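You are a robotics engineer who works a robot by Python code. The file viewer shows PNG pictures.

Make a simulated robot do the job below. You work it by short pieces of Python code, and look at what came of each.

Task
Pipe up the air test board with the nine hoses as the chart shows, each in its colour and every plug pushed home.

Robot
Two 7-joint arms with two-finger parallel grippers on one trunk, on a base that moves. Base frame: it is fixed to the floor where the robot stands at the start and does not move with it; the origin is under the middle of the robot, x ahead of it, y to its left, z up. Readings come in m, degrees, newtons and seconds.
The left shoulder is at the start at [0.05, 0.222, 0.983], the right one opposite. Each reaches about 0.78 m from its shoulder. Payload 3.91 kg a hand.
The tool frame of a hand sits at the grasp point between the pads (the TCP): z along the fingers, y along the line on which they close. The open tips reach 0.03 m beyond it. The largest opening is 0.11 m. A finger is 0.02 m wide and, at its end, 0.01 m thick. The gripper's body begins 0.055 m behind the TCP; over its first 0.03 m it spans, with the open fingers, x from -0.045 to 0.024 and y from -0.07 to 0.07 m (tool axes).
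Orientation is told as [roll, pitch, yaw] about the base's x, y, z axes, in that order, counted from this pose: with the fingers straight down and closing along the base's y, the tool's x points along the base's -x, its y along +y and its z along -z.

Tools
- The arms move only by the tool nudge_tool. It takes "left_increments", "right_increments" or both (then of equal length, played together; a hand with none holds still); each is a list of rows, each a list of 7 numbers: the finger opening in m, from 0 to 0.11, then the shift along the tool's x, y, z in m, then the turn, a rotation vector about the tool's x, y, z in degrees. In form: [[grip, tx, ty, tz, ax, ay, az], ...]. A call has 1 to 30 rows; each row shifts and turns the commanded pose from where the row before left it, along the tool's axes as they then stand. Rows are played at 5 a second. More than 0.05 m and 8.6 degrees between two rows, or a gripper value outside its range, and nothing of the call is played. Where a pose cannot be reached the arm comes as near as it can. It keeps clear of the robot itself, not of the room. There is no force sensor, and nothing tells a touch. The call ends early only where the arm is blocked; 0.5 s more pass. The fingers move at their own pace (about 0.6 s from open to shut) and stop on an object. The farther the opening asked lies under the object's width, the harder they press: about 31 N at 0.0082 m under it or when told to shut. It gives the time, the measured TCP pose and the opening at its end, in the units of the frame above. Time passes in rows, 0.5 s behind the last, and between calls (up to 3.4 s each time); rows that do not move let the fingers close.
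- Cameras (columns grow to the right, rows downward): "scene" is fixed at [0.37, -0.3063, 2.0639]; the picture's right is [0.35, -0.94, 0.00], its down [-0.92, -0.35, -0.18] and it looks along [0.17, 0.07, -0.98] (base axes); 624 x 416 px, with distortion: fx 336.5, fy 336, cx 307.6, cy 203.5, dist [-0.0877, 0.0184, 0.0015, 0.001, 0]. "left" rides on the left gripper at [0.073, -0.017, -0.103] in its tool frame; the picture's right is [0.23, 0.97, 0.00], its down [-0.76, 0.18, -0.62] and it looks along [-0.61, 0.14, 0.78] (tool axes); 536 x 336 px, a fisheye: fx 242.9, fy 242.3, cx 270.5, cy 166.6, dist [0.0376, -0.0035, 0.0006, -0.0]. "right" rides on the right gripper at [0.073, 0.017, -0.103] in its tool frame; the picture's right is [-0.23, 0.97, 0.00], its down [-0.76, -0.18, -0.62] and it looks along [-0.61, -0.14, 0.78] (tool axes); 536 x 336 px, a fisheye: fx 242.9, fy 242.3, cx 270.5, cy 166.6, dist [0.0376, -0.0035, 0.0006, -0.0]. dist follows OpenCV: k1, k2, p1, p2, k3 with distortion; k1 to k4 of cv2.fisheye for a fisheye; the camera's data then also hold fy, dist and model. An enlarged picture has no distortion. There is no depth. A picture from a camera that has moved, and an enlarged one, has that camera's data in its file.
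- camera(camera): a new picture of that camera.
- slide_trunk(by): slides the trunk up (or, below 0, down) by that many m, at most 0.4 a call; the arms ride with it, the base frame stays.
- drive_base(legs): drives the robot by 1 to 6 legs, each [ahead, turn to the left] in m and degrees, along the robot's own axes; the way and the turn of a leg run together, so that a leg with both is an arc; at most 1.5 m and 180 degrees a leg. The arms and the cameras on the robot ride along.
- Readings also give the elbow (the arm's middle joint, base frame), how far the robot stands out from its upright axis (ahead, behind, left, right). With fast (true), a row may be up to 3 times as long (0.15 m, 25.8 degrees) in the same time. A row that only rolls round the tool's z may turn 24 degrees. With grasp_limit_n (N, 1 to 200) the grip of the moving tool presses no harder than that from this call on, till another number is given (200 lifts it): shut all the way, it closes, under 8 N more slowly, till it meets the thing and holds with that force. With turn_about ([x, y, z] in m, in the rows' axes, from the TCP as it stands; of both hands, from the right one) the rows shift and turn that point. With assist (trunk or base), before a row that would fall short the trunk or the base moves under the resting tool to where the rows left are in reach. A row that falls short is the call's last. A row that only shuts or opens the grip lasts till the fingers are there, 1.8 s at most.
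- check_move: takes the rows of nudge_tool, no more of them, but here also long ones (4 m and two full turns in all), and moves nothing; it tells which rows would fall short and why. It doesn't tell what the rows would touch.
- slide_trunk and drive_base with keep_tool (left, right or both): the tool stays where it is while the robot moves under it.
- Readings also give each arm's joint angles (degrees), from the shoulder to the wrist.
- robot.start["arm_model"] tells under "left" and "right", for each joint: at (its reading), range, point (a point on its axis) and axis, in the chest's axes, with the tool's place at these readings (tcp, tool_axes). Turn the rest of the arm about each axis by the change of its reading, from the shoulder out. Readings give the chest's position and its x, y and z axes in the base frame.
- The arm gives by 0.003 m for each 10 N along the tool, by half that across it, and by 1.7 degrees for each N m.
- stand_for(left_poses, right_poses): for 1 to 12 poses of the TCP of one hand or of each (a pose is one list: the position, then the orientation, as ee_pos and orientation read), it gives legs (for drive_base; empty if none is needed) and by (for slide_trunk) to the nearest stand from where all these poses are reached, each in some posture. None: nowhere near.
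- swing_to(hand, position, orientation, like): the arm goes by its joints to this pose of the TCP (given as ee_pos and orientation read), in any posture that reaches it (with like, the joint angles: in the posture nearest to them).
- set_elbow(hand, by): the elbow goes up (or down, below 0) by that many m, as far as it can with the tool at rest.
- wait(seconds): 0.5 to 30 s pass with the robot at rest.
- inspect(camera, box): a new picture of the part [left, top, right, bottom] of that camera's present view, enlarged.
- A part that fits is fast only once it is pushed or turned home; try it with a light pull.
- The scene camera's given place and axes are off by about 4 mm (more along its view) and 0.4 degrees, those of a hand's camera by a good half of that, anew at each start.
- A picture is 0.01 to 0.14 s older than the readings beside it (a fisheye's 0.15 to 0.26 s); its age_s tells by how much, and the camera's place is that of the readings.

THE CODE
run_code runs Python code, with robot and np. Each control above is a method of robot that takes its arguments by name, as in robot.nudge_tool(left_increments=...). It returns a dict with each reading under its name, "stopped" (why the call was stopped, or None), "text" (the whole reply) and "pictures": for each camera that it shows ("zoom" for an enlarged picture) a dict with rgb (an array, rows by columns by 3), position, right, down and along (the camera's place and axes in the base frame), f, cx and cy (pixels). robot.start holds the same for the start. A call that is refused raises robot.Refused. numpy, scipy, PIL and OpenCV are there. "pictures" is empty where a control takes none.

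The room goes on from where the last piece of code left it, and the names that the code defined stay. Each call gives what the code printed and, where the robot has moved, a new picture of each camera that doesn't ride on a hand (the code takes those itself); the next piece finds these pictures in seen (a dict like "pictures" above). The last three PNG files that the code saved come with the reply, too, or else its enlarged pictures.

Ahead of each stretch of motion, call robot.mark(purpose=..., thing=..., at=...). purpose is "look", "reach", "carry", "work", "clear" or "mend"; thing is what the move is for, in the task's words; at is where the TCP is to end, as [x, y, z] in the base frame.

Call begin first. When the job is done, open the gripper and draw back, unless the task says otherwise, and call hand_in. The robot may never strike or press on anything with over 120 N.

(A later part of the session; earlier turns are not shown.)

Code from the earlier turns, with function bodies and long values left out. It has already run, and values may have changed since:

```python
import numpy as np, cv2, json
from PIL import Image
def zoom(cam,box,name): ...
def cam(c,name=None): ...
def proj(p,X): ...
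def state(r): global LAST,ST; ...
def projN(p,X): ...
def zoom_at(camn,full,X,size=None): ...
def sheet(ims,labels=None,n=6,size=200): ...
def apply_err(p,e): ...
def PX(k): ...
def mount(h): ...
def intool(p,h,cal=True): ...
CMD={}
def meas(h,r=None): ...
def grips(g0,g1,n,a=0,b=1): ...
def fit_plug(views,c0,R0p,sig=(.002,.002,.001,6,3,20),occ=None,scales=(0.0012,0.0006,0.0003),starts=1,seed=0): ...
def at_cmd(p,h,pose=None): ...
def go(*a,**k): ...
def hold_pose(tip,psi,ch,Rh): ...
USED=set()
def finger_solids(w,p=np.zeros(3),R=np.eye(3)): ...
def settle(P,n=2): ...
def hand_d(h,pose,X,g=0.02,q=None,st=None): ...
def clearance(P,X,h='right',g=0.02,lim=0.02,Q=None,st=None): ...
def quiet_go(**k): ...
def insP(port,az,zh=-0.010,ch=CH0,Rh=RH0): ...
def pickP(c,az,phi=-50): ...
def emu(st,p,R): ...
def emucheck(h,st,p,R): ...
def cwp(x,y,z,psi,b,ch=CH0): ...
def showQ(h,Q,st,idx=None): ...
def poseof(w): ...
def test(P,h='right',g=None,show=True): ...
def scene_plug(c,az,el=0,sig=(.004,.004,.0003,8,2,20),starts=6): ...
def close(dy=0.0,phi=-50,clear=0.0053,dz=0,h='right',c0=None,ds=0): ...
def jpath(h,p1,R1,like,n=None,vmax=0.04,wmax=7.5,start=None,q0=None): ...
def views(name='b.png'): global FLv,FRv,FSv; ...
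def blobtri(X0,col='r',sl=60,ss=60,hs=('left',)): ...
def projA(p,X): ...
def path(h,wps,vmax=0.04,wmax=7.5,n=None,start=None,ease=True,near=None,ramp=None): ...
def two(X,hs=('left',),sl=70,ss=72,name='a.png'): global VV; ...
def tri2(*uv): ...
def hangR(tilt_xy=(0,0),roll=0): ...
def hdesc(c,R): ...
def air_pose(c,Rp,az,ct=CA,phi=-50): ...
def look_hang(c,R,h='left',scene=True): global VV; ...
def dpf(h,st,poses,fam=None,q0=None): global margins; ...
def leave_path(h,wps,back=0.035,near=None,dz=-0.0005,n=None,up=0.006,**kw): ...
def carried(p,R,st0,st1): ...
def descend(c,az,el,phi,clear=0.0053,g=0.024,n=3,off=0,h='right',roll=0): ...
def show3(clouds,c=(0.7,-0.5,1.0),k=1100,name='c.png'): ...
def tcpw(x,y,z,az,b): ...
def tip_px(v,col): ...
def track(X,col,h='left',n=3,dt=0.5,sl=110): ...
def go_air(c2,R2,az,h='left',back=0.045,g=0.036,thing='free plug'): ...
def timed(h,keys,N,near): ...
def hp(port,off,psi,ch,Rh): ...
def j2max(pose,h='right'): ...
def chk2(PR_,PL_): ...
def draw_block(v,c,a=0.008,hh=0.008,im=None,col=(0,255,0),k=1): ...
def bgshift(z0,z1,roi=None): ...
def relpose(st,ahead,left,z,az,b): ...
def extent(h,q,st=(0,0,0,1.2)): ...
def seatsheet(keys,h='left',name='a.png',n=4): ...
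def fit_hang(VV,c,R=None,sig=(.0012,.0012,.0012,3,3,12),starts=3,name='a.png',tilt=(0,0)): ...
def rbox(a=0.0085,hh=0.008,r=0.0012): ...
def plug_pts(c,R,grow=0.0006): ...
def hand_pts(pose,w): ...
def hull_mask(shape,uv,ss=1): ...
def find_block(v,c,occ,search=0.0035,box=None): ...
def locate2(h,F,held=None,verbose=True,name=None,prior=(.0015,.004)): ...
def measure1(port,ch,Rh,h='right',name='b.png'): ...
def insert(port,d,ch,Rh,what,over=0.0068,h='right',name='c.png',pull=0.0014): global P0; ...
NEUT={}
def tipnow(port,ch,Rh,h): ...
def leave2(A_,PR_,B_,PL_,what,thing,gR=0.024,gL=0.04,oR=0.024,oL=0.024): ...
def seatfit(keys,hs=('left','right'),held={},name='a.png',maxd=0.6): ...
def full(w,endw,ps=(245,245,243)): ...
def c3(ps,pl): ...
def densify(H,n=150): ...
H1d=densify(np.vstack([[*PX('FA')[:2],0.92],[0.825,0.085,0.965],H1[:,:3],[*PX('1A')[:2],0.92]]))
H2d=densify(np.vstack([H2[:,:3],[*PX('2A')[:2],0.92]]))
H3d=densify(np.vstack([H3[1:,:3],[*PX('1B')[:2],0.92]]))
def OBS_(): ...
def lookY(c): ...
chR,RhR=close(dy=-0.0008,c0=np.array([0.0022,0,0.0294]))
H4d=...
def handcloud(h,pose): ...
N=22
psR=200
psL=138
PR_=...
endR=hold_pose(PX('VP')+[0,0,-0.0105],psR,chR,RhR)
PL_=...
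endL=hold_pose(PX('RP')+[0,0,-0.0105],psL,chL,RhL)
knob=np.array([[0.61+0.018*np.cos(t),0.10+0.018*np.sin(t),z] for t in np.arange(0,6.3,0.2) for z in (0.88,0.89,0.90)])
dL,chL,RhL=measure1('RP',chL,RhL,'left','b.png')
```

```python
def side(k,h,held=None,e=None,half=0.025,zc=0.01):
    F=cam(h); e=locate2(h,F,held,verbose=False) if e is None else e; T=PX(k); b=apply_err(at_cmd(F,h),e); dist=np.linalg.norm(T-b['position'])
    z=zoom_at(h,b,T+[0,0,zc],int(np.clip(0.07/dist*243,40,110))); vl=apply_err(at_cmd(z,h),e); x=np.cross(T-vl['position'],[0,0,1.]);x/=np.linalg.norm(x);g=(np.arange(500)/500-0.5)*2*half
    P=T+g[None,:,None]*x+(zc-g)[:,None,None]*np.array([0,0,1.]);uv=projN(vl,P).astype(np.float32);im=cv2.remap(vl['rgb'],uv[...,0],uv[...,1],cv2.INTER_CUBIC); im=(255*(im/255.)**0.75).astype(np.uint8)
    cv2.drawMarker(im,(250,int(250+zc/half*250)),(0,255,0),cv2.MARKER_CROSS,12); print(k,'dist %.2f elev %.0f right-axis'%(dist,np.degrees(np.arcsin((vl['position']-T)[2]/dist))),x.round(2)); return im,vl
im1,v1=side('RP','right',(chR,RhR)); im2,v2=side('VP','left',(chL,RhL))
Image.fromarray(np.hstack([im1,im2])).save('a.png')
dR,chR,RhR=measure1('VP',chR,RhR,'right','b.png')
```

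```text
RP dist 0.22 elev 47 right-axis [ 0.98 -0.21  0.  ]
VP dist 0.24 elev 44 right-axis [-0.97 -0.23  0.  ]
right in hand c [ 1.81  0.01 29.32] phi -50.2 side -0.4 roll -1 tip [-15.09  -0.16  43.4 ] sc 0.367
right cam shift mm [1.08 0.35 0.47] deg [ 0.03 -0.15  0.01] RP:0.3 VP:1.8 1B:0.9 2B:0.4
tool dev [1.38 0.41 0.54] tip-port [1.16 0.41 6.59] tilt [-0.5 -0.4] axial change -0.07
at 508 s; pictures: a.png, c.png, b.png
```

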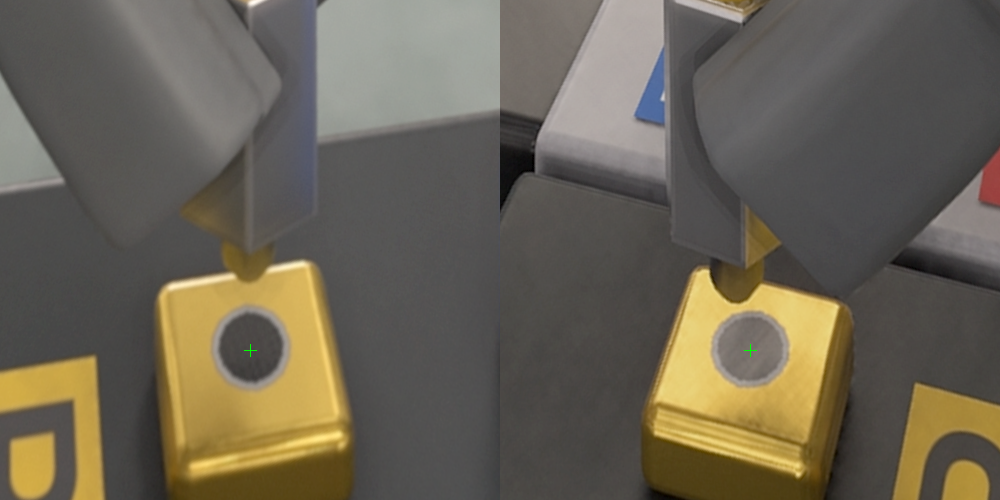

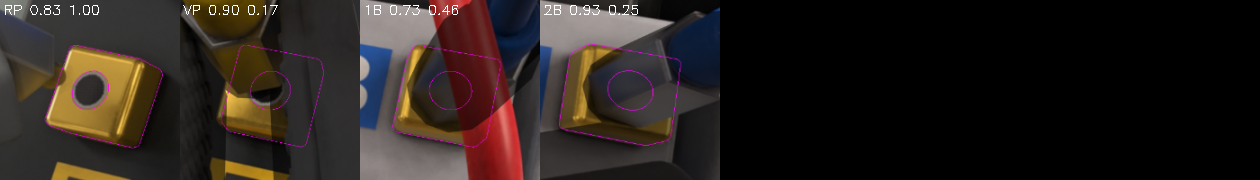

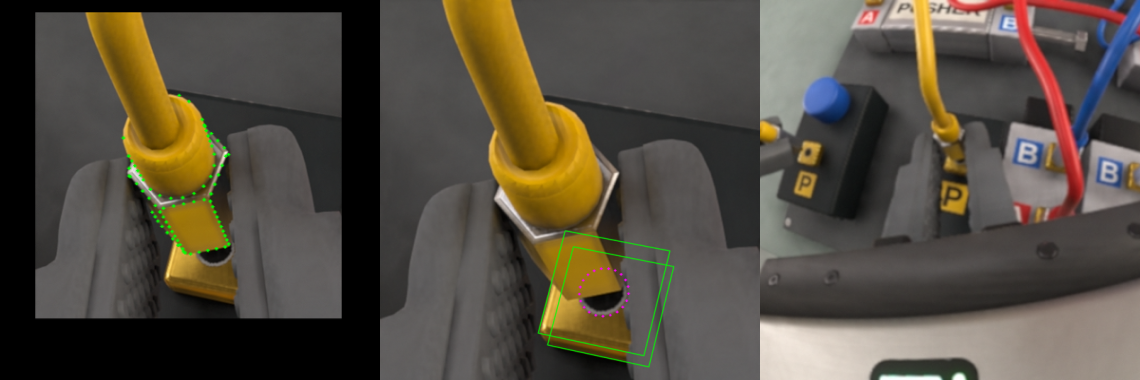

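```python
pL0,RL0=CMD['left']; base=pL0-np.array([dL[0],dL[1],dL[2]])
robot.mark(purpose='work',thing='yellow hose into regulator P',at=(base+[0,0,-0.010]).tolist())
quiet_go(left=[(base+[0,0,z],RL0) for z in (0.0035,0.0,-0.003,-0.0055,-0.0055)],gl=0.0)
imA,_v=side('RP','right',(chR,RhR)); Image.fromarray(imA).save('a.png'); print((meas('left')[0]-CMD['left'][0])*1e3)
```

```text
RP dist 0.22 elev 47 right-axis [ 0.98 -0.22  0.  ]
[-0.7142  0.0006  0.6722]
at 509 s; pictures: scene, a.png
```

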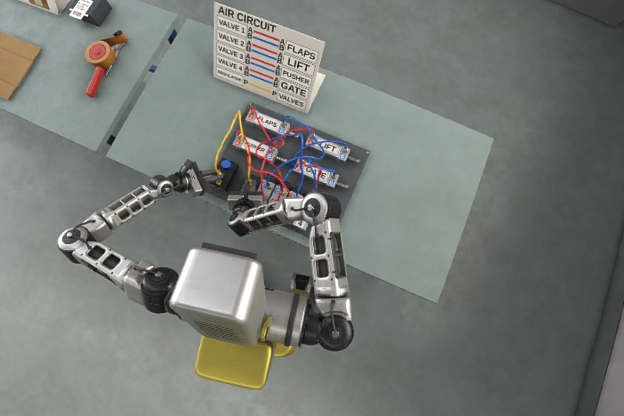

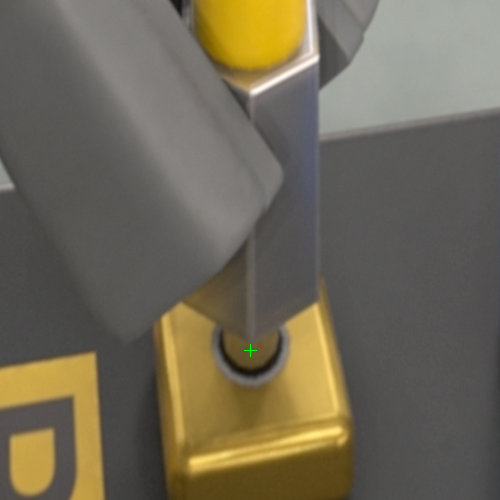

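```python
quiet_go(left=[(base+[0,0,z],RL0) for z in (-0.010,-0.0145,-0.0172,-0.0172)],gl=0.0)
imB,_v=side('RP','right',(chR,RhR))
Image.fromarray(np.hstack([imA,imB])).save('a.png'); print((meas('left')[0]-CMD['left'][0])*1e3)
```

```text
RP dist 0.23 elev 47 right-axis [ 0.98 -0.22  0.  ]
[0.4858 0.4006 4.5722]
at 510 s; pictures: scene, a.png
```

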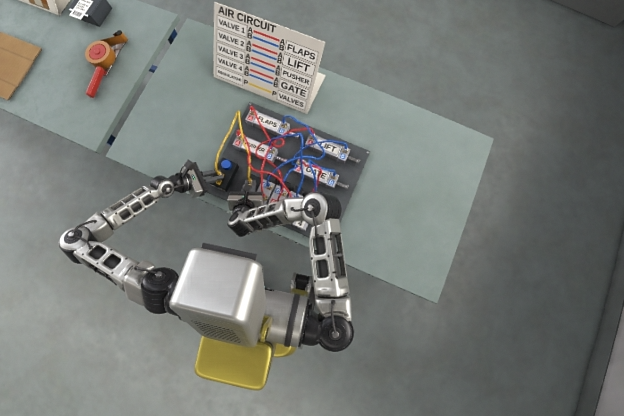

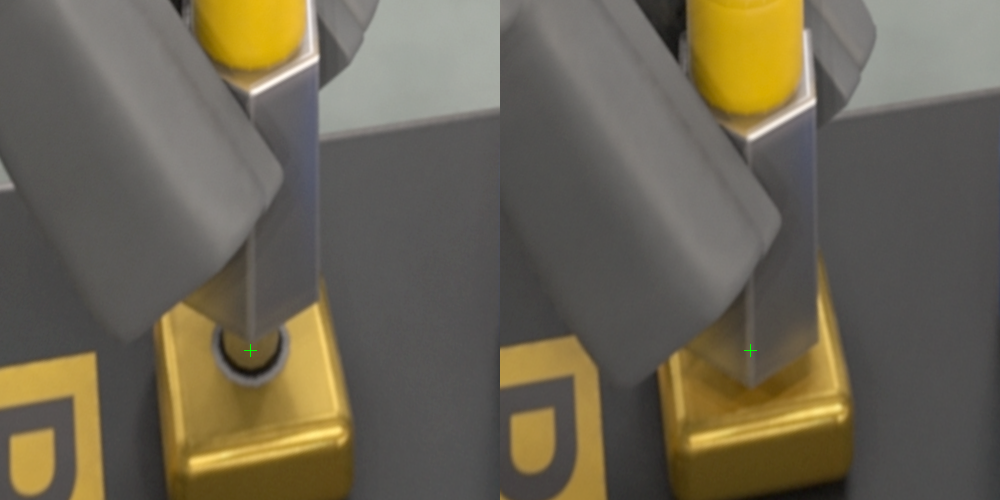

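```python
USED.add('RP')
F=cam('right'); e=locate2('right',F,(chR,RhR),name='c.png'); imB,vB=side('RP','right',e=e)
c=PX('RP')+[0,0,0.012]; occ=finger_solids(LAST['left_gripper_width'],CMD['left'][0]+[0,0,0.006],CMD['left'][1])
out=[fit_plug([vB],c+[0,0,dz],hangR(roll=r_),sig=(.0003,.0003,.002,1.5,1.5,15),starts=1,occ=occ,scales=(0.001,0.0005,0.0003)) for r_ in (0,20,40) for dz in (0,0.002)]
out.sort(key=lambda o:-o[2])
for o in out[:4]: print(((o[0]-c)*1e3).round(2),hdesc(o[0],o[1])[28:],round(o[2],3))
Image.fromarray(sheet([imB,out[0][3][0],draw_block(vB,PX('RP'),0.0086)],None,3,500)).save('a.png')
```

```text
right cam shift mm [ 0.09 -1.74 -1.06] deg [ 0.44 -0.33  0.13] RP:0.4 1B:0.6 2B:0.6 3A:1.2
RP dist 0.23 elev 46 right-axis [ 0.98 -0.22  0.  ]
[-0.26 -0.01  1.93] n xy [1.  0.6] deg, flats az 48 0.429
[-0.36 -0.05  1.97] n xy [0.7 0.6] deg, flats az 49 0.422
[-0.2  0.   1.9] n xy [1.2 0.6] deg, flats az 47 0.415
[-0.36  0.21  0.16] n xy [ 0.  -2.6] deg, flats az 50 0.38
at 510 s; pictures: c.png, a.png
```

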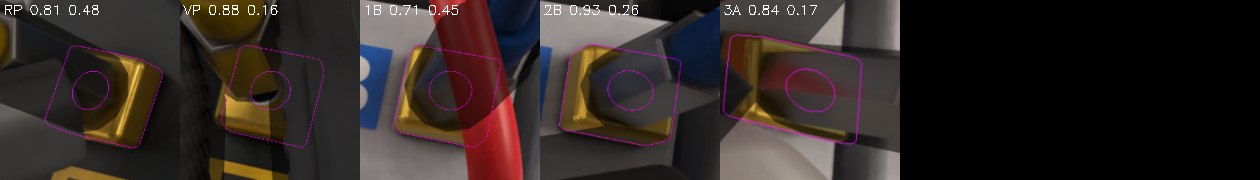

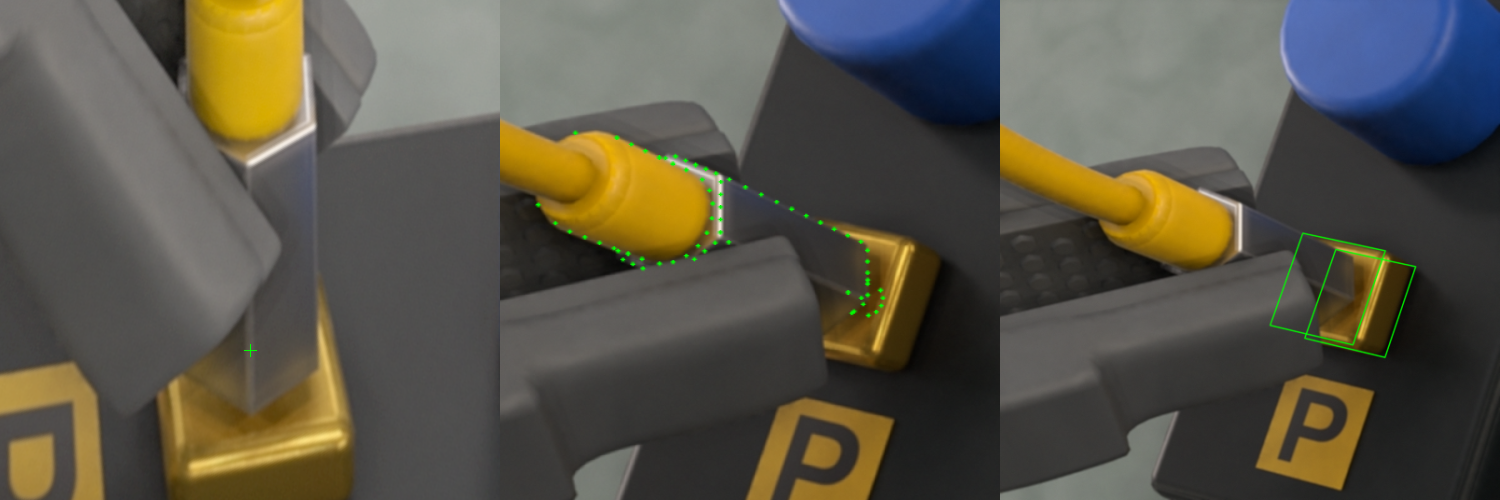

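```python
def seatRP(dzc=0.006):
    F=cam('right'); e=locate2('right',F,(chR,RhR)); im,vB=side('RP','right',e=e)
    c=PX('RP')+[0,0,0.012]; occ=finger_solids(LAST['left_gripper_width'],CMD['left'][0]+[0,0,dzc],CMD['left'][1])
    out=[fit_plug([vB],c+[0,0,dz],hangR(roll=r_),sig=(.0003,.0003,.002,1.5,1.5,15),starts=1,occ=occ,scales=(0.001,0.0005,0.0003)) for r_ in (0,20,40) for dz in (0,0.002)]
    out.sort(key=lambda o:-o[2])
    for o in out[:2]: print(((o[0]-c)*1e3).round(2),hdesc(o[0],o[1])[28:],round(o[2],3))
    return im
quiet_go(left=[(base+[0,0,z],RL0) for z in (-0.0197,-0.0197)],gl=0.0)
imC=seatRP(0.008); Image.fromarray(np.hstack([imB,imC])).save('a.png'); print((meas('left')[0]-CMD['left'][0])*1e3)
```

```text
right cam shift mm [-0.11 -1.37 -0.66] deg [ 0.33 -0.29  0.13] RP:0.3 1B:0.5 2B:0.3 4A:0.1
RP dist 0.23 elev 46 right-axis [ 0.98 -0.22  0.  ]
[-0.37 -0.12 -0.08] n xy [0.4 0.3] deg, flats az 49 0.422
[-0.3  -0.05 -0.11] n xy [0.7 0.1] deg, flats az 48 0.422
[0.3858 0.4006 7.0722]
at 510 s; pictures: scene, a.png
```

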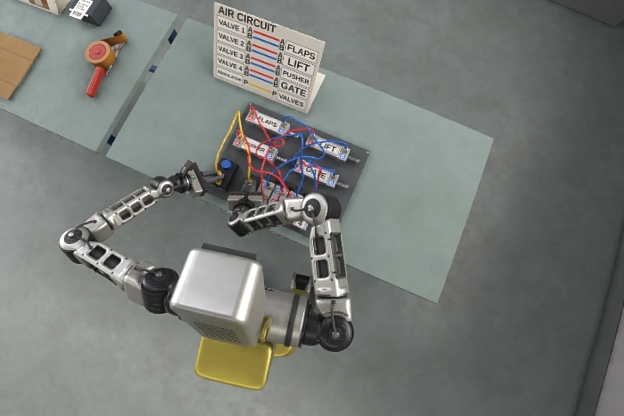

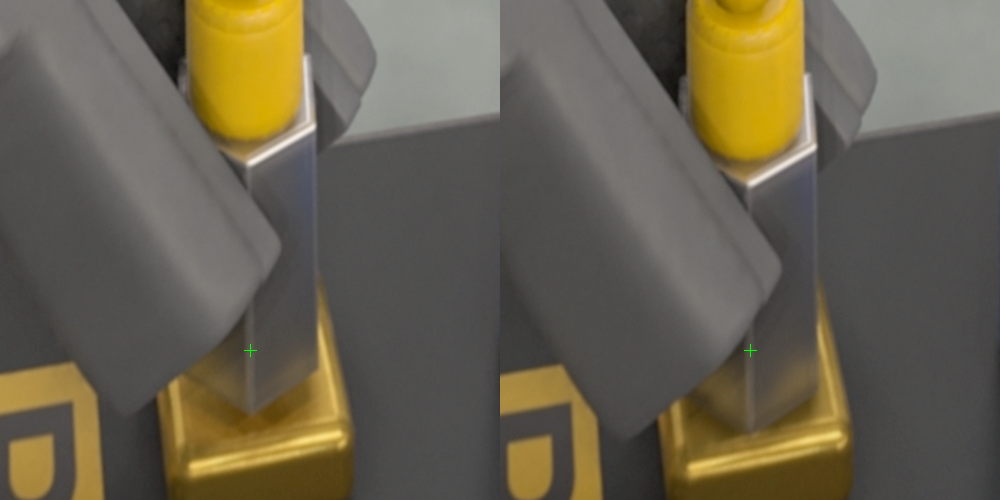

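```python
quiet_go(left=[(base+[0,0,z],RL0) for z in (-0.014,-0.0102,-0.0102)],gl=0.0); NEUT['left']=-0.0014
imD=seatRP(-0.001); Image.fromarray(np.hstack([imC,imD])).save('a.png'); print((meas('left')[0]-CMD['left'][0])*1e3)
dR,chR,RhR=measure1('VP',chR,RhR,'right','b.png'); im2,v2=side('VP','left',(chL,RhL)); Image.fromarray(im2).save('c.png')
```

```text
right cam shift mm [ 1.2   0.47 -0.24] deg [ 0.01 -0.14  0.06] RP:0.5 VP:1.7 1B:0.8 2B:0.6
RP dist 0.22 elev 47 right-axis [ 0.98 -0.21  0.  ]
[-0.06 -0.08 -0.06] n xy [0.1 0.2] deg, flats az 47 0.424
[-0.12 -0.1  -0.05] n xy [-0.2  0.2] deg, flats az 49 0.422
[ 0.7858  0.1006 -2.1278]
right in hand c [ 1.89 -0.   29.26] phi -50.2 side -0.4 roll -1 tip [-15.01  -0.14  43.35] sc 0.361
right cam shift mm [ 1.19  0.57 -0.2 ] deg [-0.   -0.14  0.05] RP:0.6 VP:2.0 1B:0.9 2B:0.6
tool dev [ 1.46  0.58 -0.15] tip-port [1.25 0.56 5.99] tilt [-0.4 -0.5] axial change -0.09
VP dist 0.23 elev 41 right-axis [-0.97 -0.23  0.  ]
at 511 s; pictures: scene, a.png, b.png, c.png
```

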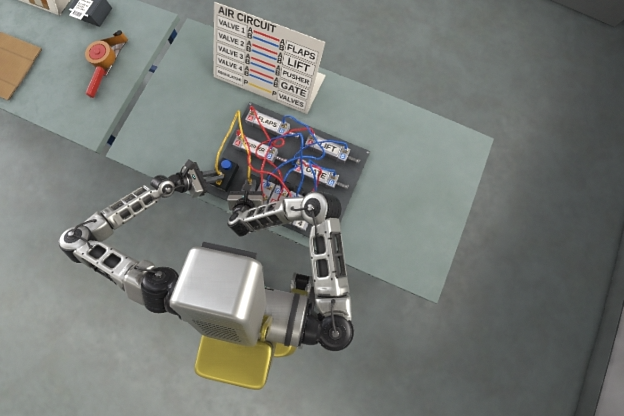

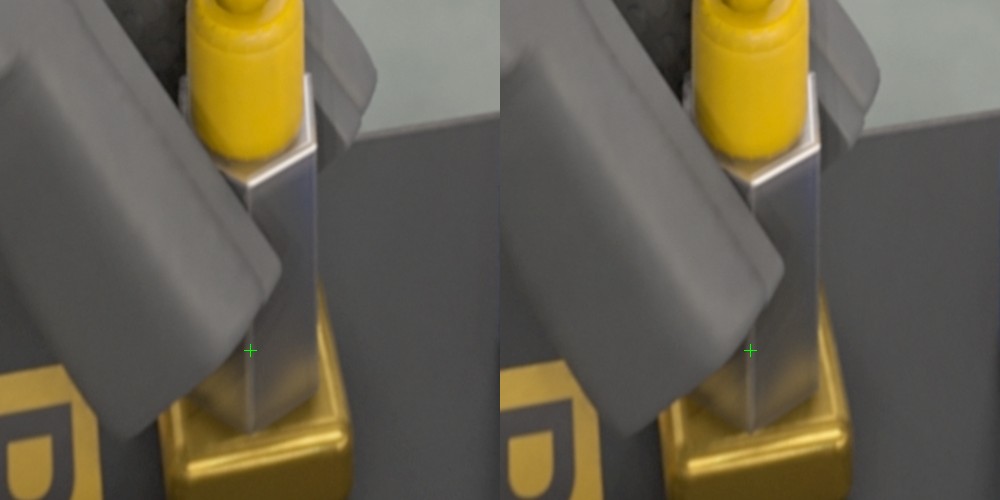

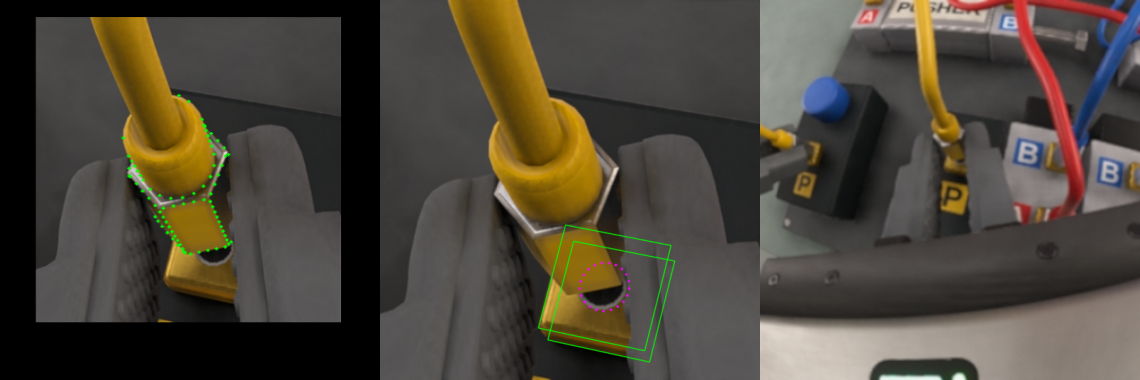

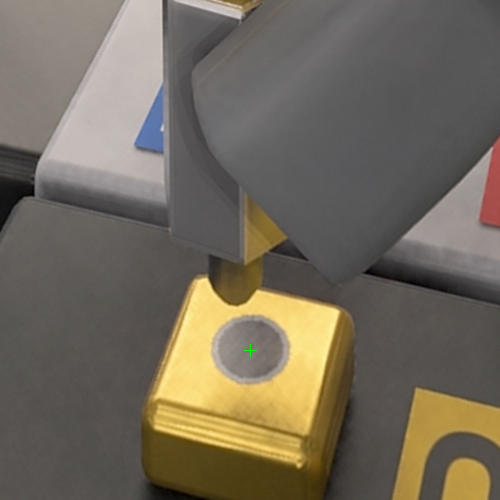

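```python
pR0,RR0=CMD['right']; baseR=pR0-np.array([1.3e-3,0.4e-3,dR[2]])
def seatVP(dzc=0.006):
    F=cam('left'); e=locate2('left',F,(chL,RhL)); im,vB=side('VP','left',e=e)
    c=PX('VP')+[0,0,0.012]; occ=finger_solids(LAST['right_gripper_width'],CMD['right'][0]+[0,0,dzc],CMD['right'][1])
    out=[fit_plug([vB],c+[0,0,dz],hangR(roll=r_),sig=(.0003,.0003,.002,1.5,1.5,15),starts=1,occ=occ,scales=(0.001,0.0005,0.0003)) for r_ in (0,20,40) for dz in (0,0.002)]
    out.sort(key=lambda o:-o[2])
    for o in out[:2]: print(((o[0]-c)*1e3).round(2),hdesc(o[0],o[1])[28:],round(o[2],3))
    return im
robot.mark(purpose='work',thing='yellow hose into valves P',at=(baseR+[0,0,-0.010]).tolist())
quiet_go(right=[(baseR+[0,0,z],RR0) for z in (0.0035,0.0,-0.003,-0.0055,-0.0055)],gr=0.0)
imA,_v=side('VP','left',(chL,RhL)); Image.fromarray(imA).save('a.png'); print((meas('right')[0]-CMD['right'][0])*1e3)
```

```text
VP dist 0.23 elev 41 right-axis [-0.97 -0.23  0.  ]
[ 0.6126 -0.0983  2.3262]
at 513 s; pictures: scene, a.png
```

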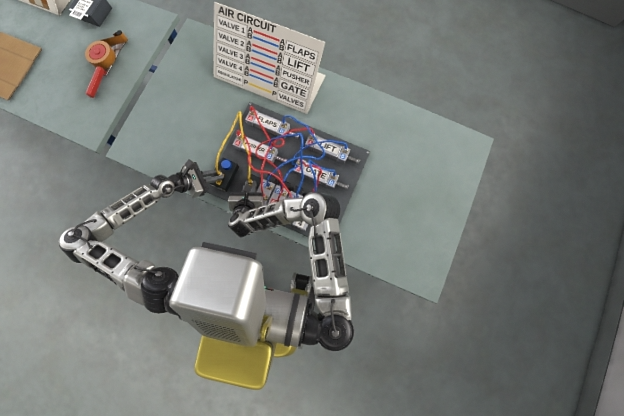

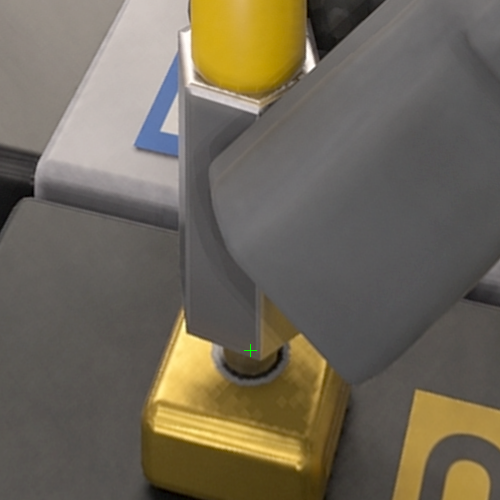

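```python
quiet_go(right=[(baseR+[0,0,z],RR0) for z in (-0.010,-0.0145,-0.0178,-0.0178)],gr=0.0); USED.add('VP')
imB=seatVP(0.007); Image.fromarray(np.hstack([imA,imB])).save('a.png'); print((meas('right')[0]-CMD['right'][0])*1e3)
```

```text
left cam shift mm [ 0.01 -0.52 -1.1 ] deg [0.17 0.06 0.01] VP:0.0 1B:1.1 2B:0.5 3B:0.2
VP dist 0.23 elev 41 right-axis [-0.97 -0.23  0.  ]
[-0.17  0.26 -0.06] lean xy [-0. -1.] deg, flats az 19 0.459
[-0.13  0.16 -0.11] lean xy [ 0.1 -1.1] deg, flats az 19 0.452
[ 0.7126 -1.0983  9.0262]
at 513 s; pictures: scene, a.png
```

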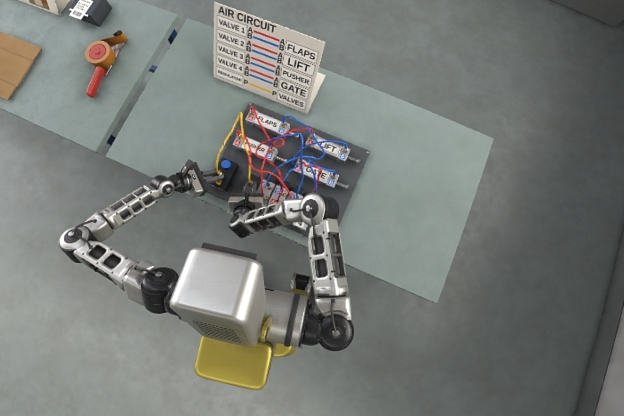

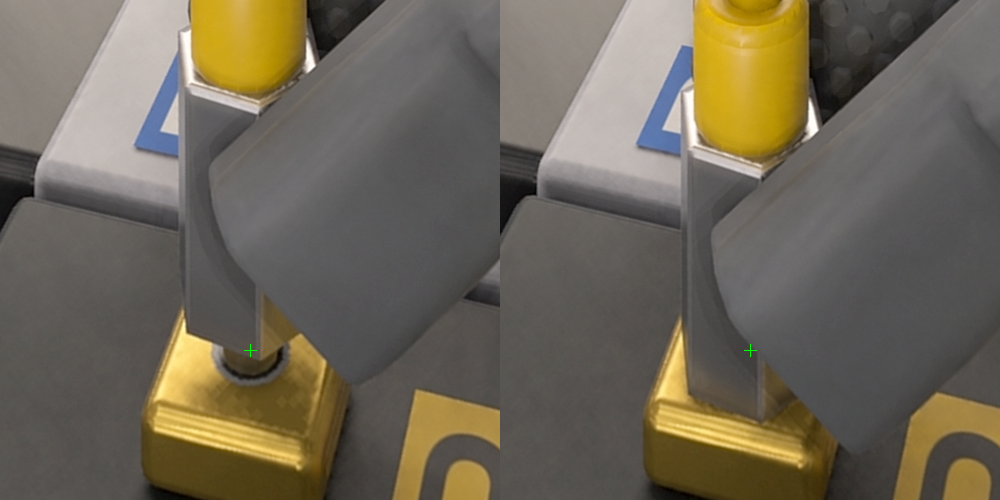

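```python
quiet_go(right=[(baseR+[0,0,z],RR0) for z in (-0.0125,-0.0084,-0.0084)],gr=0.0); NEUT['right']=-0.0014
imC=seatVP(-0.001); imD=seatRP(-0.001); Image.fromarray(np.hstack([imB,imC,imD])).save('a.png'); print((meas('right')[0]-CMD['right'][0])*1e3, len(USED))
```

```text
left cam shift mm [ 0.18 -0.06 -0.87] deg [ 0.1   0.11 -0.01] VP:0.2 2B:0.3 3B:0.1
VP dist 0.23 elev 41 right-axis [-0.97 -0.23  0.  ]
[ 0.01  0.2  -0.22] lean xy [-0.3 -1.4] deg, flats az 16 0.455
[-0.01  0.26 -0.12] lean xy [-0.3 -1.3] deg, flats az 18 0.454
right cam shift mm [ 0.92 -0.11 -1.34] deg [ 0.18 -0.21 -0.07] GA:0.5 RP:0.4 1B:0.8 2B:0.3 3A:0.9 3B:0.4
RP dist 0.21 elev 44 right-axis [ 0.97 -0.22  0.  ]
[ 0.09 -0.14 -0.08] n xy [-0.1  0.8] deg, flats az 47 0.409
[ 0.03 -0.12 -0.09] n xy [-0.4  0.8] deg, flats az 48 0.408
[ 1.3126  0.8017 -0.6738] 18
at 514 s; pictures: scene, a.png
```

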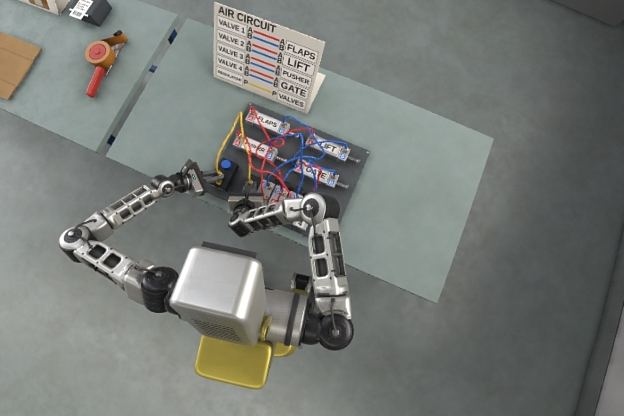

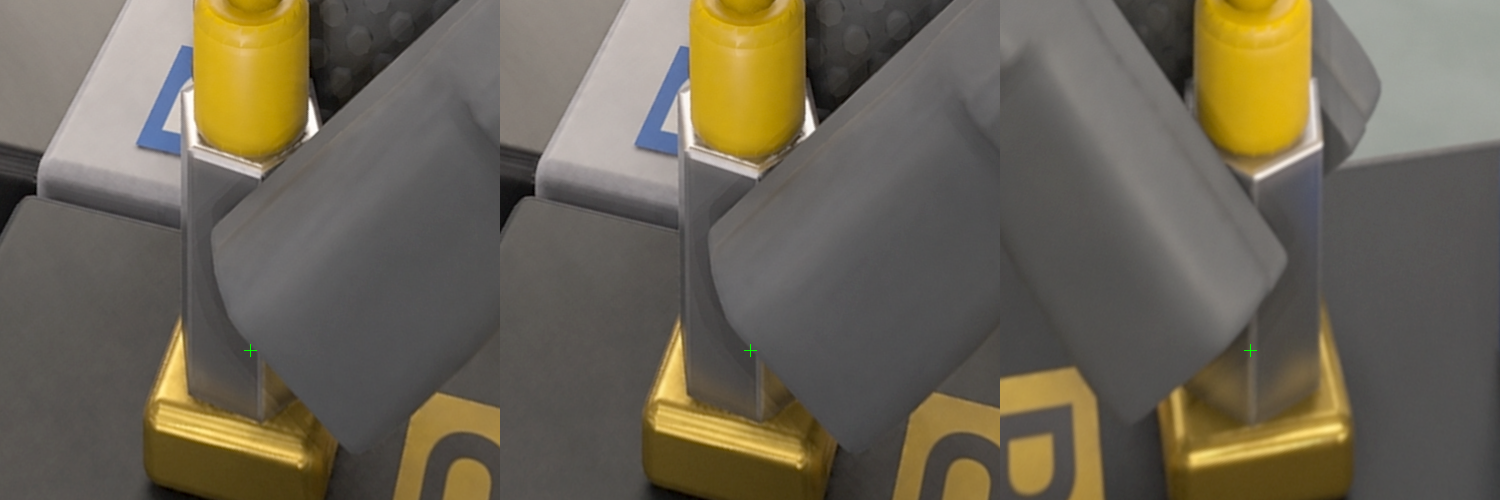

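```python
KEYS=['RP','VP','1A','1B','2A','2B','3A','3B','4A','4B','PA','PB','GA','GB','FA','FB','LA','LB']
F0={h:cam(h) for h in ('left','right')}
def visible(h,pose):
    p,R=pose; m=mount(h); o=[]
    for k in KEYS:
        X=R.T@(PX(k)+[0,0,0.008]-p); uv=proj(intool(F0[h],h),X); d=PX(k)-(p+R@m['position'])
        ok=12<uv[0]<524 and 12<uv[1]<178 and np.hypot(uv[0]-270,uv[1]-167)<255 and not(190<uv[0]<345 and uv[1]>100)
        if ok: o.append('%s:%.0f'%(k,np.degrees(np.arcsin(-d[2]/np.linalg.norm(d)))))
    return ' '.join(o)
for w in (cwp(0.485,-0.07,0.985,195,-60),cwp(0.49,-0.08,0.97,195,-66),cwp(0.48,-0.06,0.97,200,-62)):
    A_,PR_=leave_path('right',[w],near=200,dz=NEUT['right'],back=0.04,up=0.008); test(A_+PR_); print('  ',visible('right',PR_[-1])); clearance(PR_,np.vstack([OBS_(),H1d,H2d,H3d,H4d]),'right',0.024,lim=0.03)
for w in (cwp(0.48,0.19,0.97,138,-68),cwp(0.50,0.21,0.96,130,-72)):
    B_,PL_=leave_path('left',[w],near=138,dz=NEUT['left'],back=0.04,up=0.008); test(B_+PL_,'left'); print('  ',visible('left',PL_[-1]))
```

```text
right 8 166 4 [  92.  -16. -114.  120. -145.  111.  133.] every row is in reach
   RP:42 VP:51 1B:53 2A:60 2B:53 3A:57 3B:51 4A:52 4B:47 PA:32 PB:36 GA:37 GB:34
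  min 0.003 finger row 0/5 at [ 0.57 -0.01  0.92] | close: 0:fi3 1:fi17
right 9 239 2 [  92.  -19. -122.  120. -149.  113.  139.] every row is in reach
   RP:37 1B:48 2A:56 2B:49 3A:54 3B:48 4A:49 4B:44 PA:28 PB:32 GA:34 GB:31
  min 0.002 finger row 0/6 at [ 0.57 -0.01  0.92] | close: 0:fi2 1:fi16 2:fi25
right 8 165 6 [  89.  -16. -118.  120. -152.  109.  131.] every row is in reach
   RP:39 VP:48 1B:50 2A:57 2B:50 3A:54 3B:48 4A:48 4B:44 PA:29 PB:34 GA:35 GB:31
  min 0.002 finger row 0/5 at [ 0.57 -0.01  0.92] | close: 0:fi2 1:fi16
left 9 325 29 [-30.  45.  35. 108. -65.  66. -70.] every row is in reach
   RP:43 VP:32 1A:29 1B:28 2A:26 2B:25 3A:24 3B:23 4A:21 4B:21 PA:30 PB:26
left 9 364 30 [-15.  47.  26.  92. -61.  78. -80.] every row is in reach
   RP:39 VP:29 1A:26 1B:25 2A:23 2B:22 3A:21 3B:20 4A:19 4B:19 PA:28 PB:23 GA:20
at 514 s; pictures: scene
```

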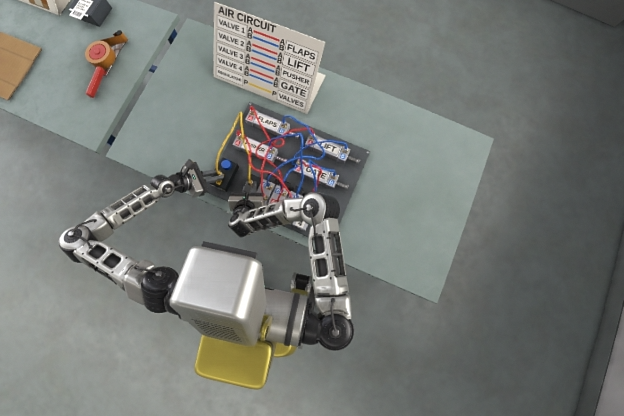

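```python
for w in (cwp(0.50,0.19,0.99,140,-82),cwp(0.52,0.22,0.99,132,-84),cwp(0.56,0.25,0.99,122,-84),cwp(0.50,0.20,1.01,138,-88)):
    B_,PL_=leave_path('left',[w],near=138,dz=NEUT['left'],back=0.04,up=0.008); test(B_+PL_,'left'); print('  ',visible('left',PL_[-1])); clearance(PL_,np.vstack([OBS_(),H4d]),'left',0.024,lim=0.03)
A_,PR_=leave_path('right',[cwp(0.48,-0.055,0.985,200,-59)],near=200,dz=NEUT['right'],back=0.04,up=0.008); test(A_+PR_); print('  ',visible('right',PR_[-1]))
```

```text
left 11 315 29 [-24.  41.  32. 103. -56.  64. -78.] every row is in reach
   1A:28 1B:27 2A:25 2B:24 3A:22 3B:22 4A:20 4B:20 PA:29 PB:24 GA:21 GB:17 FA:23 FB:21 LA:18 LB:16
  min 0.001 finger row 0/8 at [0.56 0.11 0.91] | close: 0:fi1 1:fi30
left 11 341 30 [ -9.  45.  25.  86. -53.  79. -83.] every row is in reach
   1A:25 2A:23 2B:22 3A:21 3B:20 4A:19 4B:18 PA:28 PB:23 GA:20 GB:16 FA:23 FB:20 LA:18 LB:15
  min 0.001 finger row 0/8 at [0.56 0.11 0.92] | close: 0:fi1
left 11 404 20 [ 18.  48.   8.  58. -55.  95. -90.] every row is in reach
   1A:24 1B:23 2A:21 2B:21 3A:19 3B:19 4A:18 4B:18 PA:29 PB:23 GA:19 GB:16 FA:24 FB:21 LA:18 LB:15
  min 0.001 finger row 0/8 at [0.56 0.11 0.92] | close: 0:fi1
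left 11 346 29 [-22.  42.  31.  99. -48.  67. -83.] every row is in reach
   1A:27 2A:25 2B:24 3A:22 3B:22 4A:20 4B:20 PB:24 GA:21 GB:17 FA:24 FB:21 LA:18 LB:16
  min 0.001 finger row 0/8 at [0.56 0.11 0.92] | close: 0:fi1
right 8 133 8 [  92.  -15. -114.  121. -147.  107.  129.] every row is in reach
   RP:43 VP:52 1B:53 2A:60 2B:53 3A:56 3B:51 4A:51 4B:46 PA:32 PB:37 GA:37 GB:34
at 514 s; pictures: scene
```

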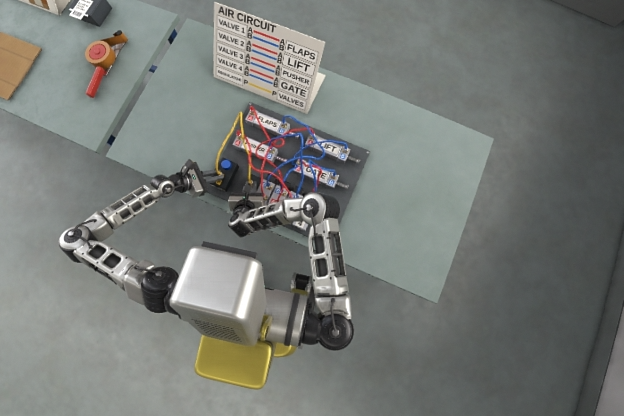

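```python
B_,PL_=leave_path('left',[cwp(0.495,0.195,0.99,140,-82)],near=138,dz=NEUT['left'],back=0.04,up=0.008,n=9)
A_,PR_=leave_path('right',[cwp(0.478,-0.055,0.985,200,-59)],near=200,dz=NEUT['right'],back=0.04,up=0.008,n=9)
t=chk2(A_+PR_,B_+PL_); print(t)
if 'short' not in t:
    robot.mark(purpose='clear',thing='plugs of the yellow hose',at=PR_[-1][0].tolist())
    quiet_go(right=A_,left=B_,gr=[0,0.024,0.024],gl=[0,0.023,0.023])
    go(right=settle(PR_,1),left=settle(PL_,1),gr=[0.024]*5+grips(0.024,0.04,5),gl=[0.023]*5+grips(0.023,0.04,5))
    views('b.png'); _=zoom('scene',[200,95,365,240],'a')
```

```text
every row is in reach
right t=517.9 cmd [ 0.4537 -0.0639  0.9982] err mm [ 1.2  0.5 -1.7] deg [-0.01 -0.11 -0.09] w 0.0404 q [  99  -19 -116  121 -141  103  136] elb [ 0.5  -0.27  1.24] chest 1.201
left t=517.9 cmd [0.4728 0.2136 0.9921] err mm [ 0.7 -0.1 -0.3] deg [-0.04 -0.23 -0.11] w 0.0398 q [  55   98  -98  104   25   50 -140] elb [0.12 0.31 1.21] chest 1.201
a 942.4 384.5 310.6 (414, 624, 3)
at 518 s; pictures: scene, b.png, a.png
```

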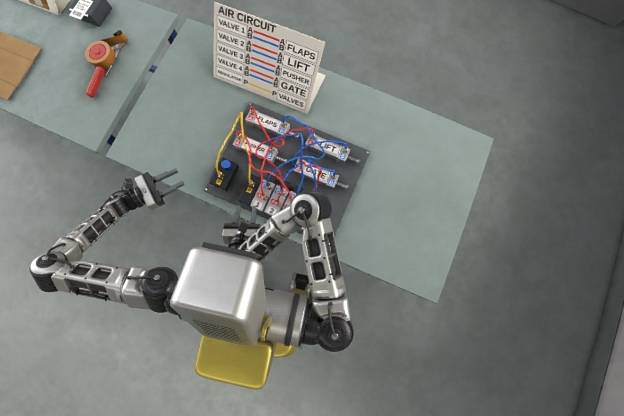

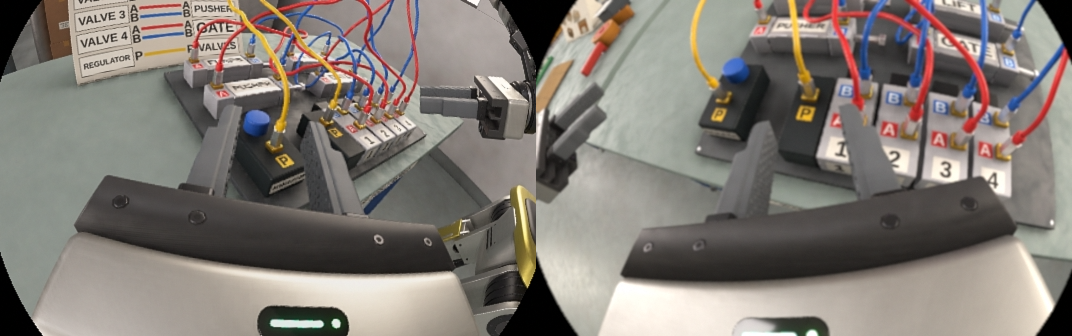

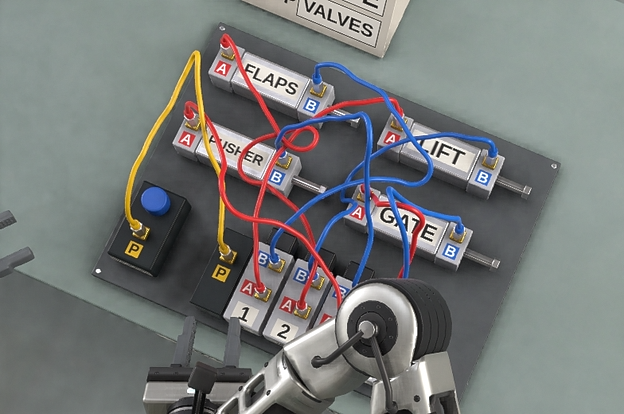

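```python
def allsides(h,keys,name,px=300,n=6):
    F=cam(h); e=locate2(h,F,None); b=apply_err(at_cmd(F,h),e); ims=[];lb=[];V={}
    for k in keys:
        T=PX(k); dist=np.linalg.norm(T-b['position']); z=zoom_at(h,b,T+[0,0,0.01],int(np.clip(0.07/dist*243,30,110)))
        if z is None: continue
        vl=apply_err(at_cmd(z,h),e); V[k]=vl; x=np.cross(T-vl['position'],[0,0,1.]);x/=np.linalg.norm(x);g=(np.arange(px)/px-0.5)*0.05
        P=T+g[None,:,None]*x+(0.01-g)[:,None,None]*np.array([0,0,1.]);uv=projN(vl,P).astype(np.float32);im=cv2.remap(vl['rgb'],uv[...,0],uv[...,1],cv2.INTER_CUBIC)
        ims.append((255*(im/255.)**0.75).astype(np.uint8)); lb.append('%s %.2fm %.0fdeg'%(k,dist,np.degrees(np.arcsin((vl['position']-T)[2]/dist))))
    Image.fromarray(sheet(ims,lb,n,px)).save(name); return V
VL=allsides('left',KEYS,'a.png'); VR=allsides('right',KEYS,'b.png')
```

```text
left cam shift mm [ 0.03 -0.06  0.19] deg [-0.05 -0.24  0.17] FA:0.2 PA:0.1 PB:0.1 RP:0.2 VP:0.3 1A:0.1 1B:0.3 2A:0.1 2B:0.2 3A:0.3
right cam shift mm [ 1.2   0.74 -0.31] deg [ 0.1  -0.1  -0.18] LB:0.2 PA:0.1 PB:0.2 GB:0.2 RP:0.4 VP:0.4 1B:0.4 2A:0.3 2B:0.0 3A:0.2 3B:0.1 4A:0.2 4B:0.3
at 518 s; pictures: a.png, b.png
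```

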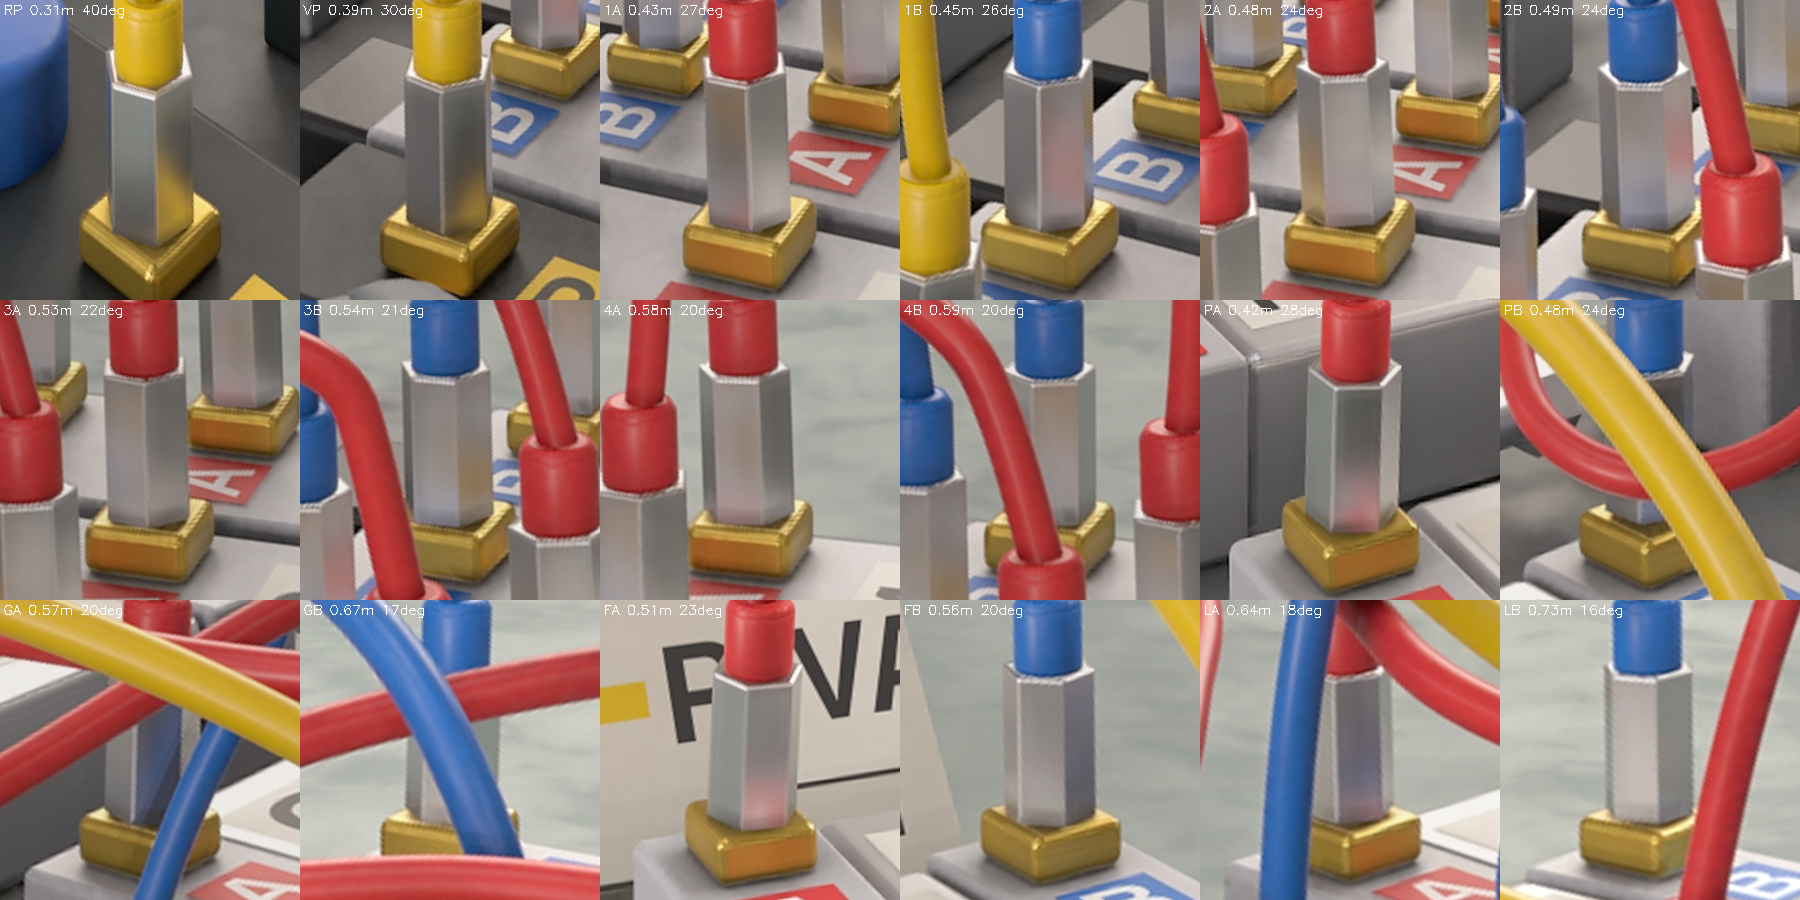

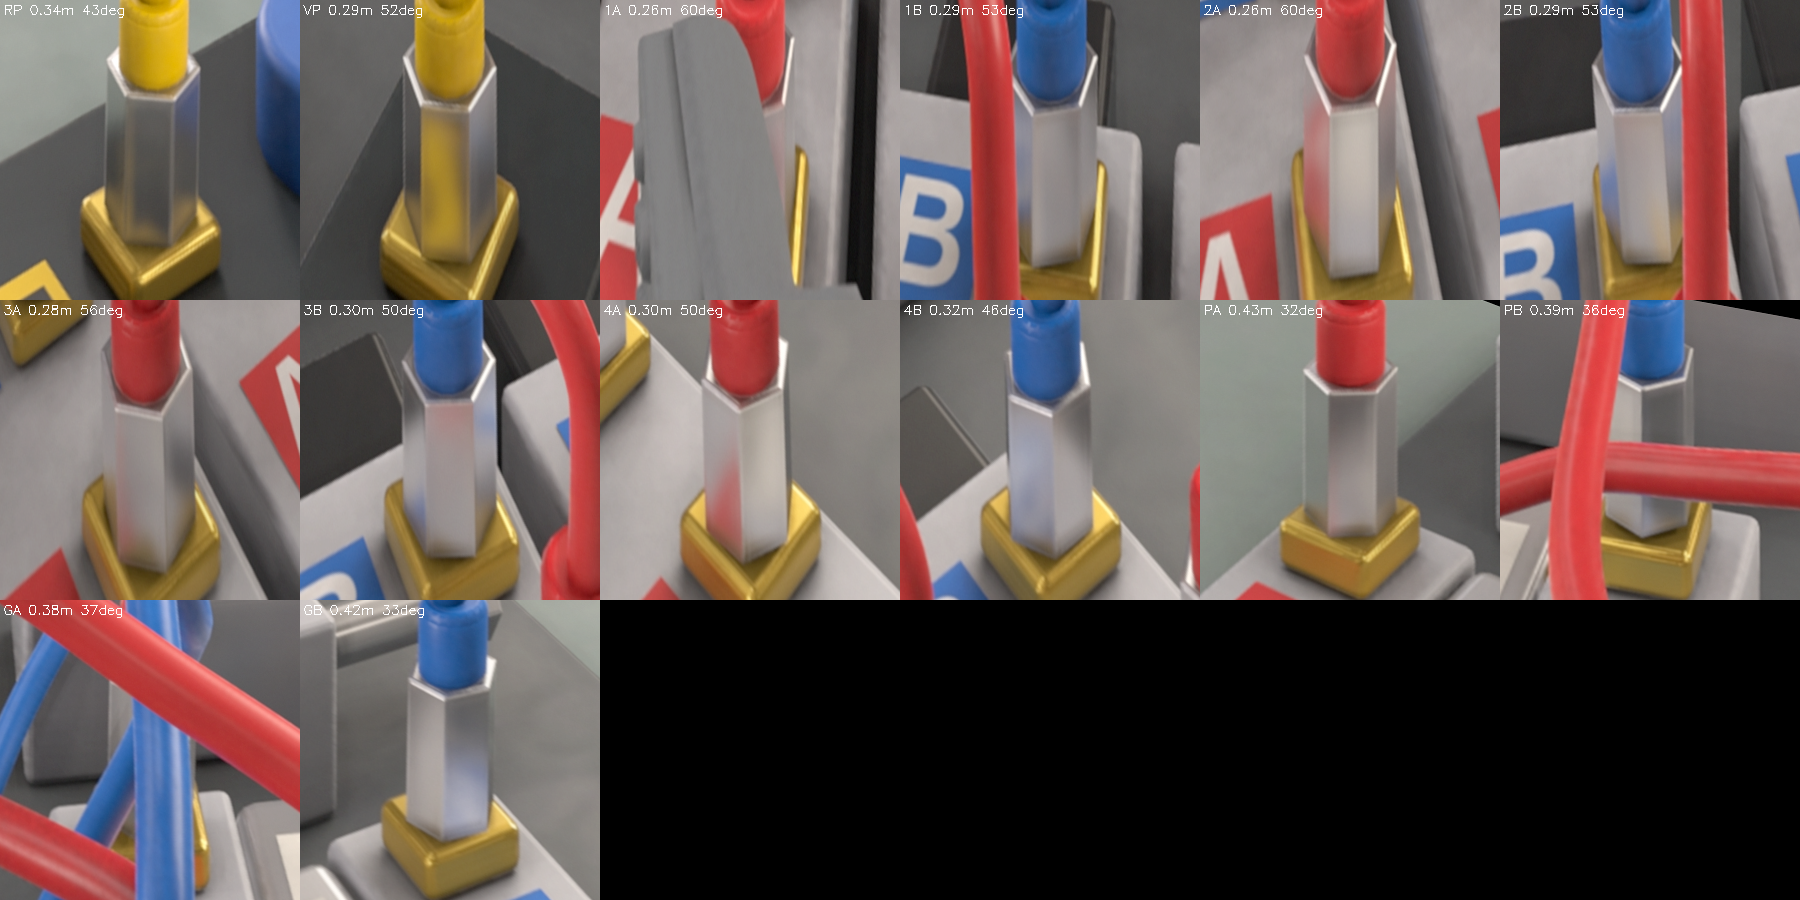

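```python
SEAT={}
for k in KEYS:
    c=PX(k)+[0,0,0.012]; vs=[V[k] for V in (VL,VR) if k in V and not (V is VR and k in ('1A','GA'))]
    out=[fit_plug(vs,c+[0,0,dz],hangR(roll=r_),sig=(.0005,.0005,.0015,2.5,2.5,15),starts=1,scales=(0.001,0.0005,0.0003)) for r_ in (0,20,40) for dz in (0,0.0015)]
    c1,R1,sc,vis=max(out,key=lambda o:o[2]); SEAT[k]=(c1,R1,vis); print(k,len(vs),((c1-c)*1e3).round(1),'lean %.1f'%np.degrees(np.arccos(-R1[2,0])),'sc %.2f'%sc)
Image.fromarray(sheet([SEAT[k][2][0] for k in KEYS],KEYS,6,260)).save('a.png')
```

```text
RP 2 [ 0.1 -0.2 -0.2] lean 1.5 sc 0.37
VP 2 [0.1 0.2 0.1] lean 1.1 sc 0.38
1A 1 [ 0.9 -0.3 -0. ] lean 1.9 sc 0.39
1B 2 [ 0.3 -0.2  0.1] lean 0.8 sc 0.36
2A 2 [ 1.  -0.3  0.2] lean 3.3 sc 0.36
2B 2 [0.3 1.1 0.3] lean 3.5 sc 0.36
3A 2 [0.6 0.1 0.1] lean 2.4 sc 0.34
3B 2 [ 0.6 -0.1  0.1] lean 1.7 sc 0.39
4A 2 [ 0.7 -0.  -0.1] lean 2.3 sc 0.42
4B 2 [0.1 0.3 0. ] lean 1.2 sc 0.35
PA 2 [-0.4 -0.3 -0.1] lean 1.9 sc 0.37
PB 2 [0.1 0.1 1. ] lean 0.4 sc 0.27
GA 1 [-0.7  0.1 -0.4] lean 1.7 sc 0.20
GB 2 [-0.6  0.3  0.2] lean 1.8 sc 0.30
FA 1 [-1.1 -0.3  0. ] lean 3.2 sc 0.36
FB 1 [ 0.2  0.2 -0.2] lean 1.8 sc 0.35
LA 1 [ 0.6 -0.  -0.1] lean 2.9 sc 0.24
LB 1 [ 0.4  0.  -0.2] lean 0.8 sc 0.37
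at 518 s; pictures: a.png
```

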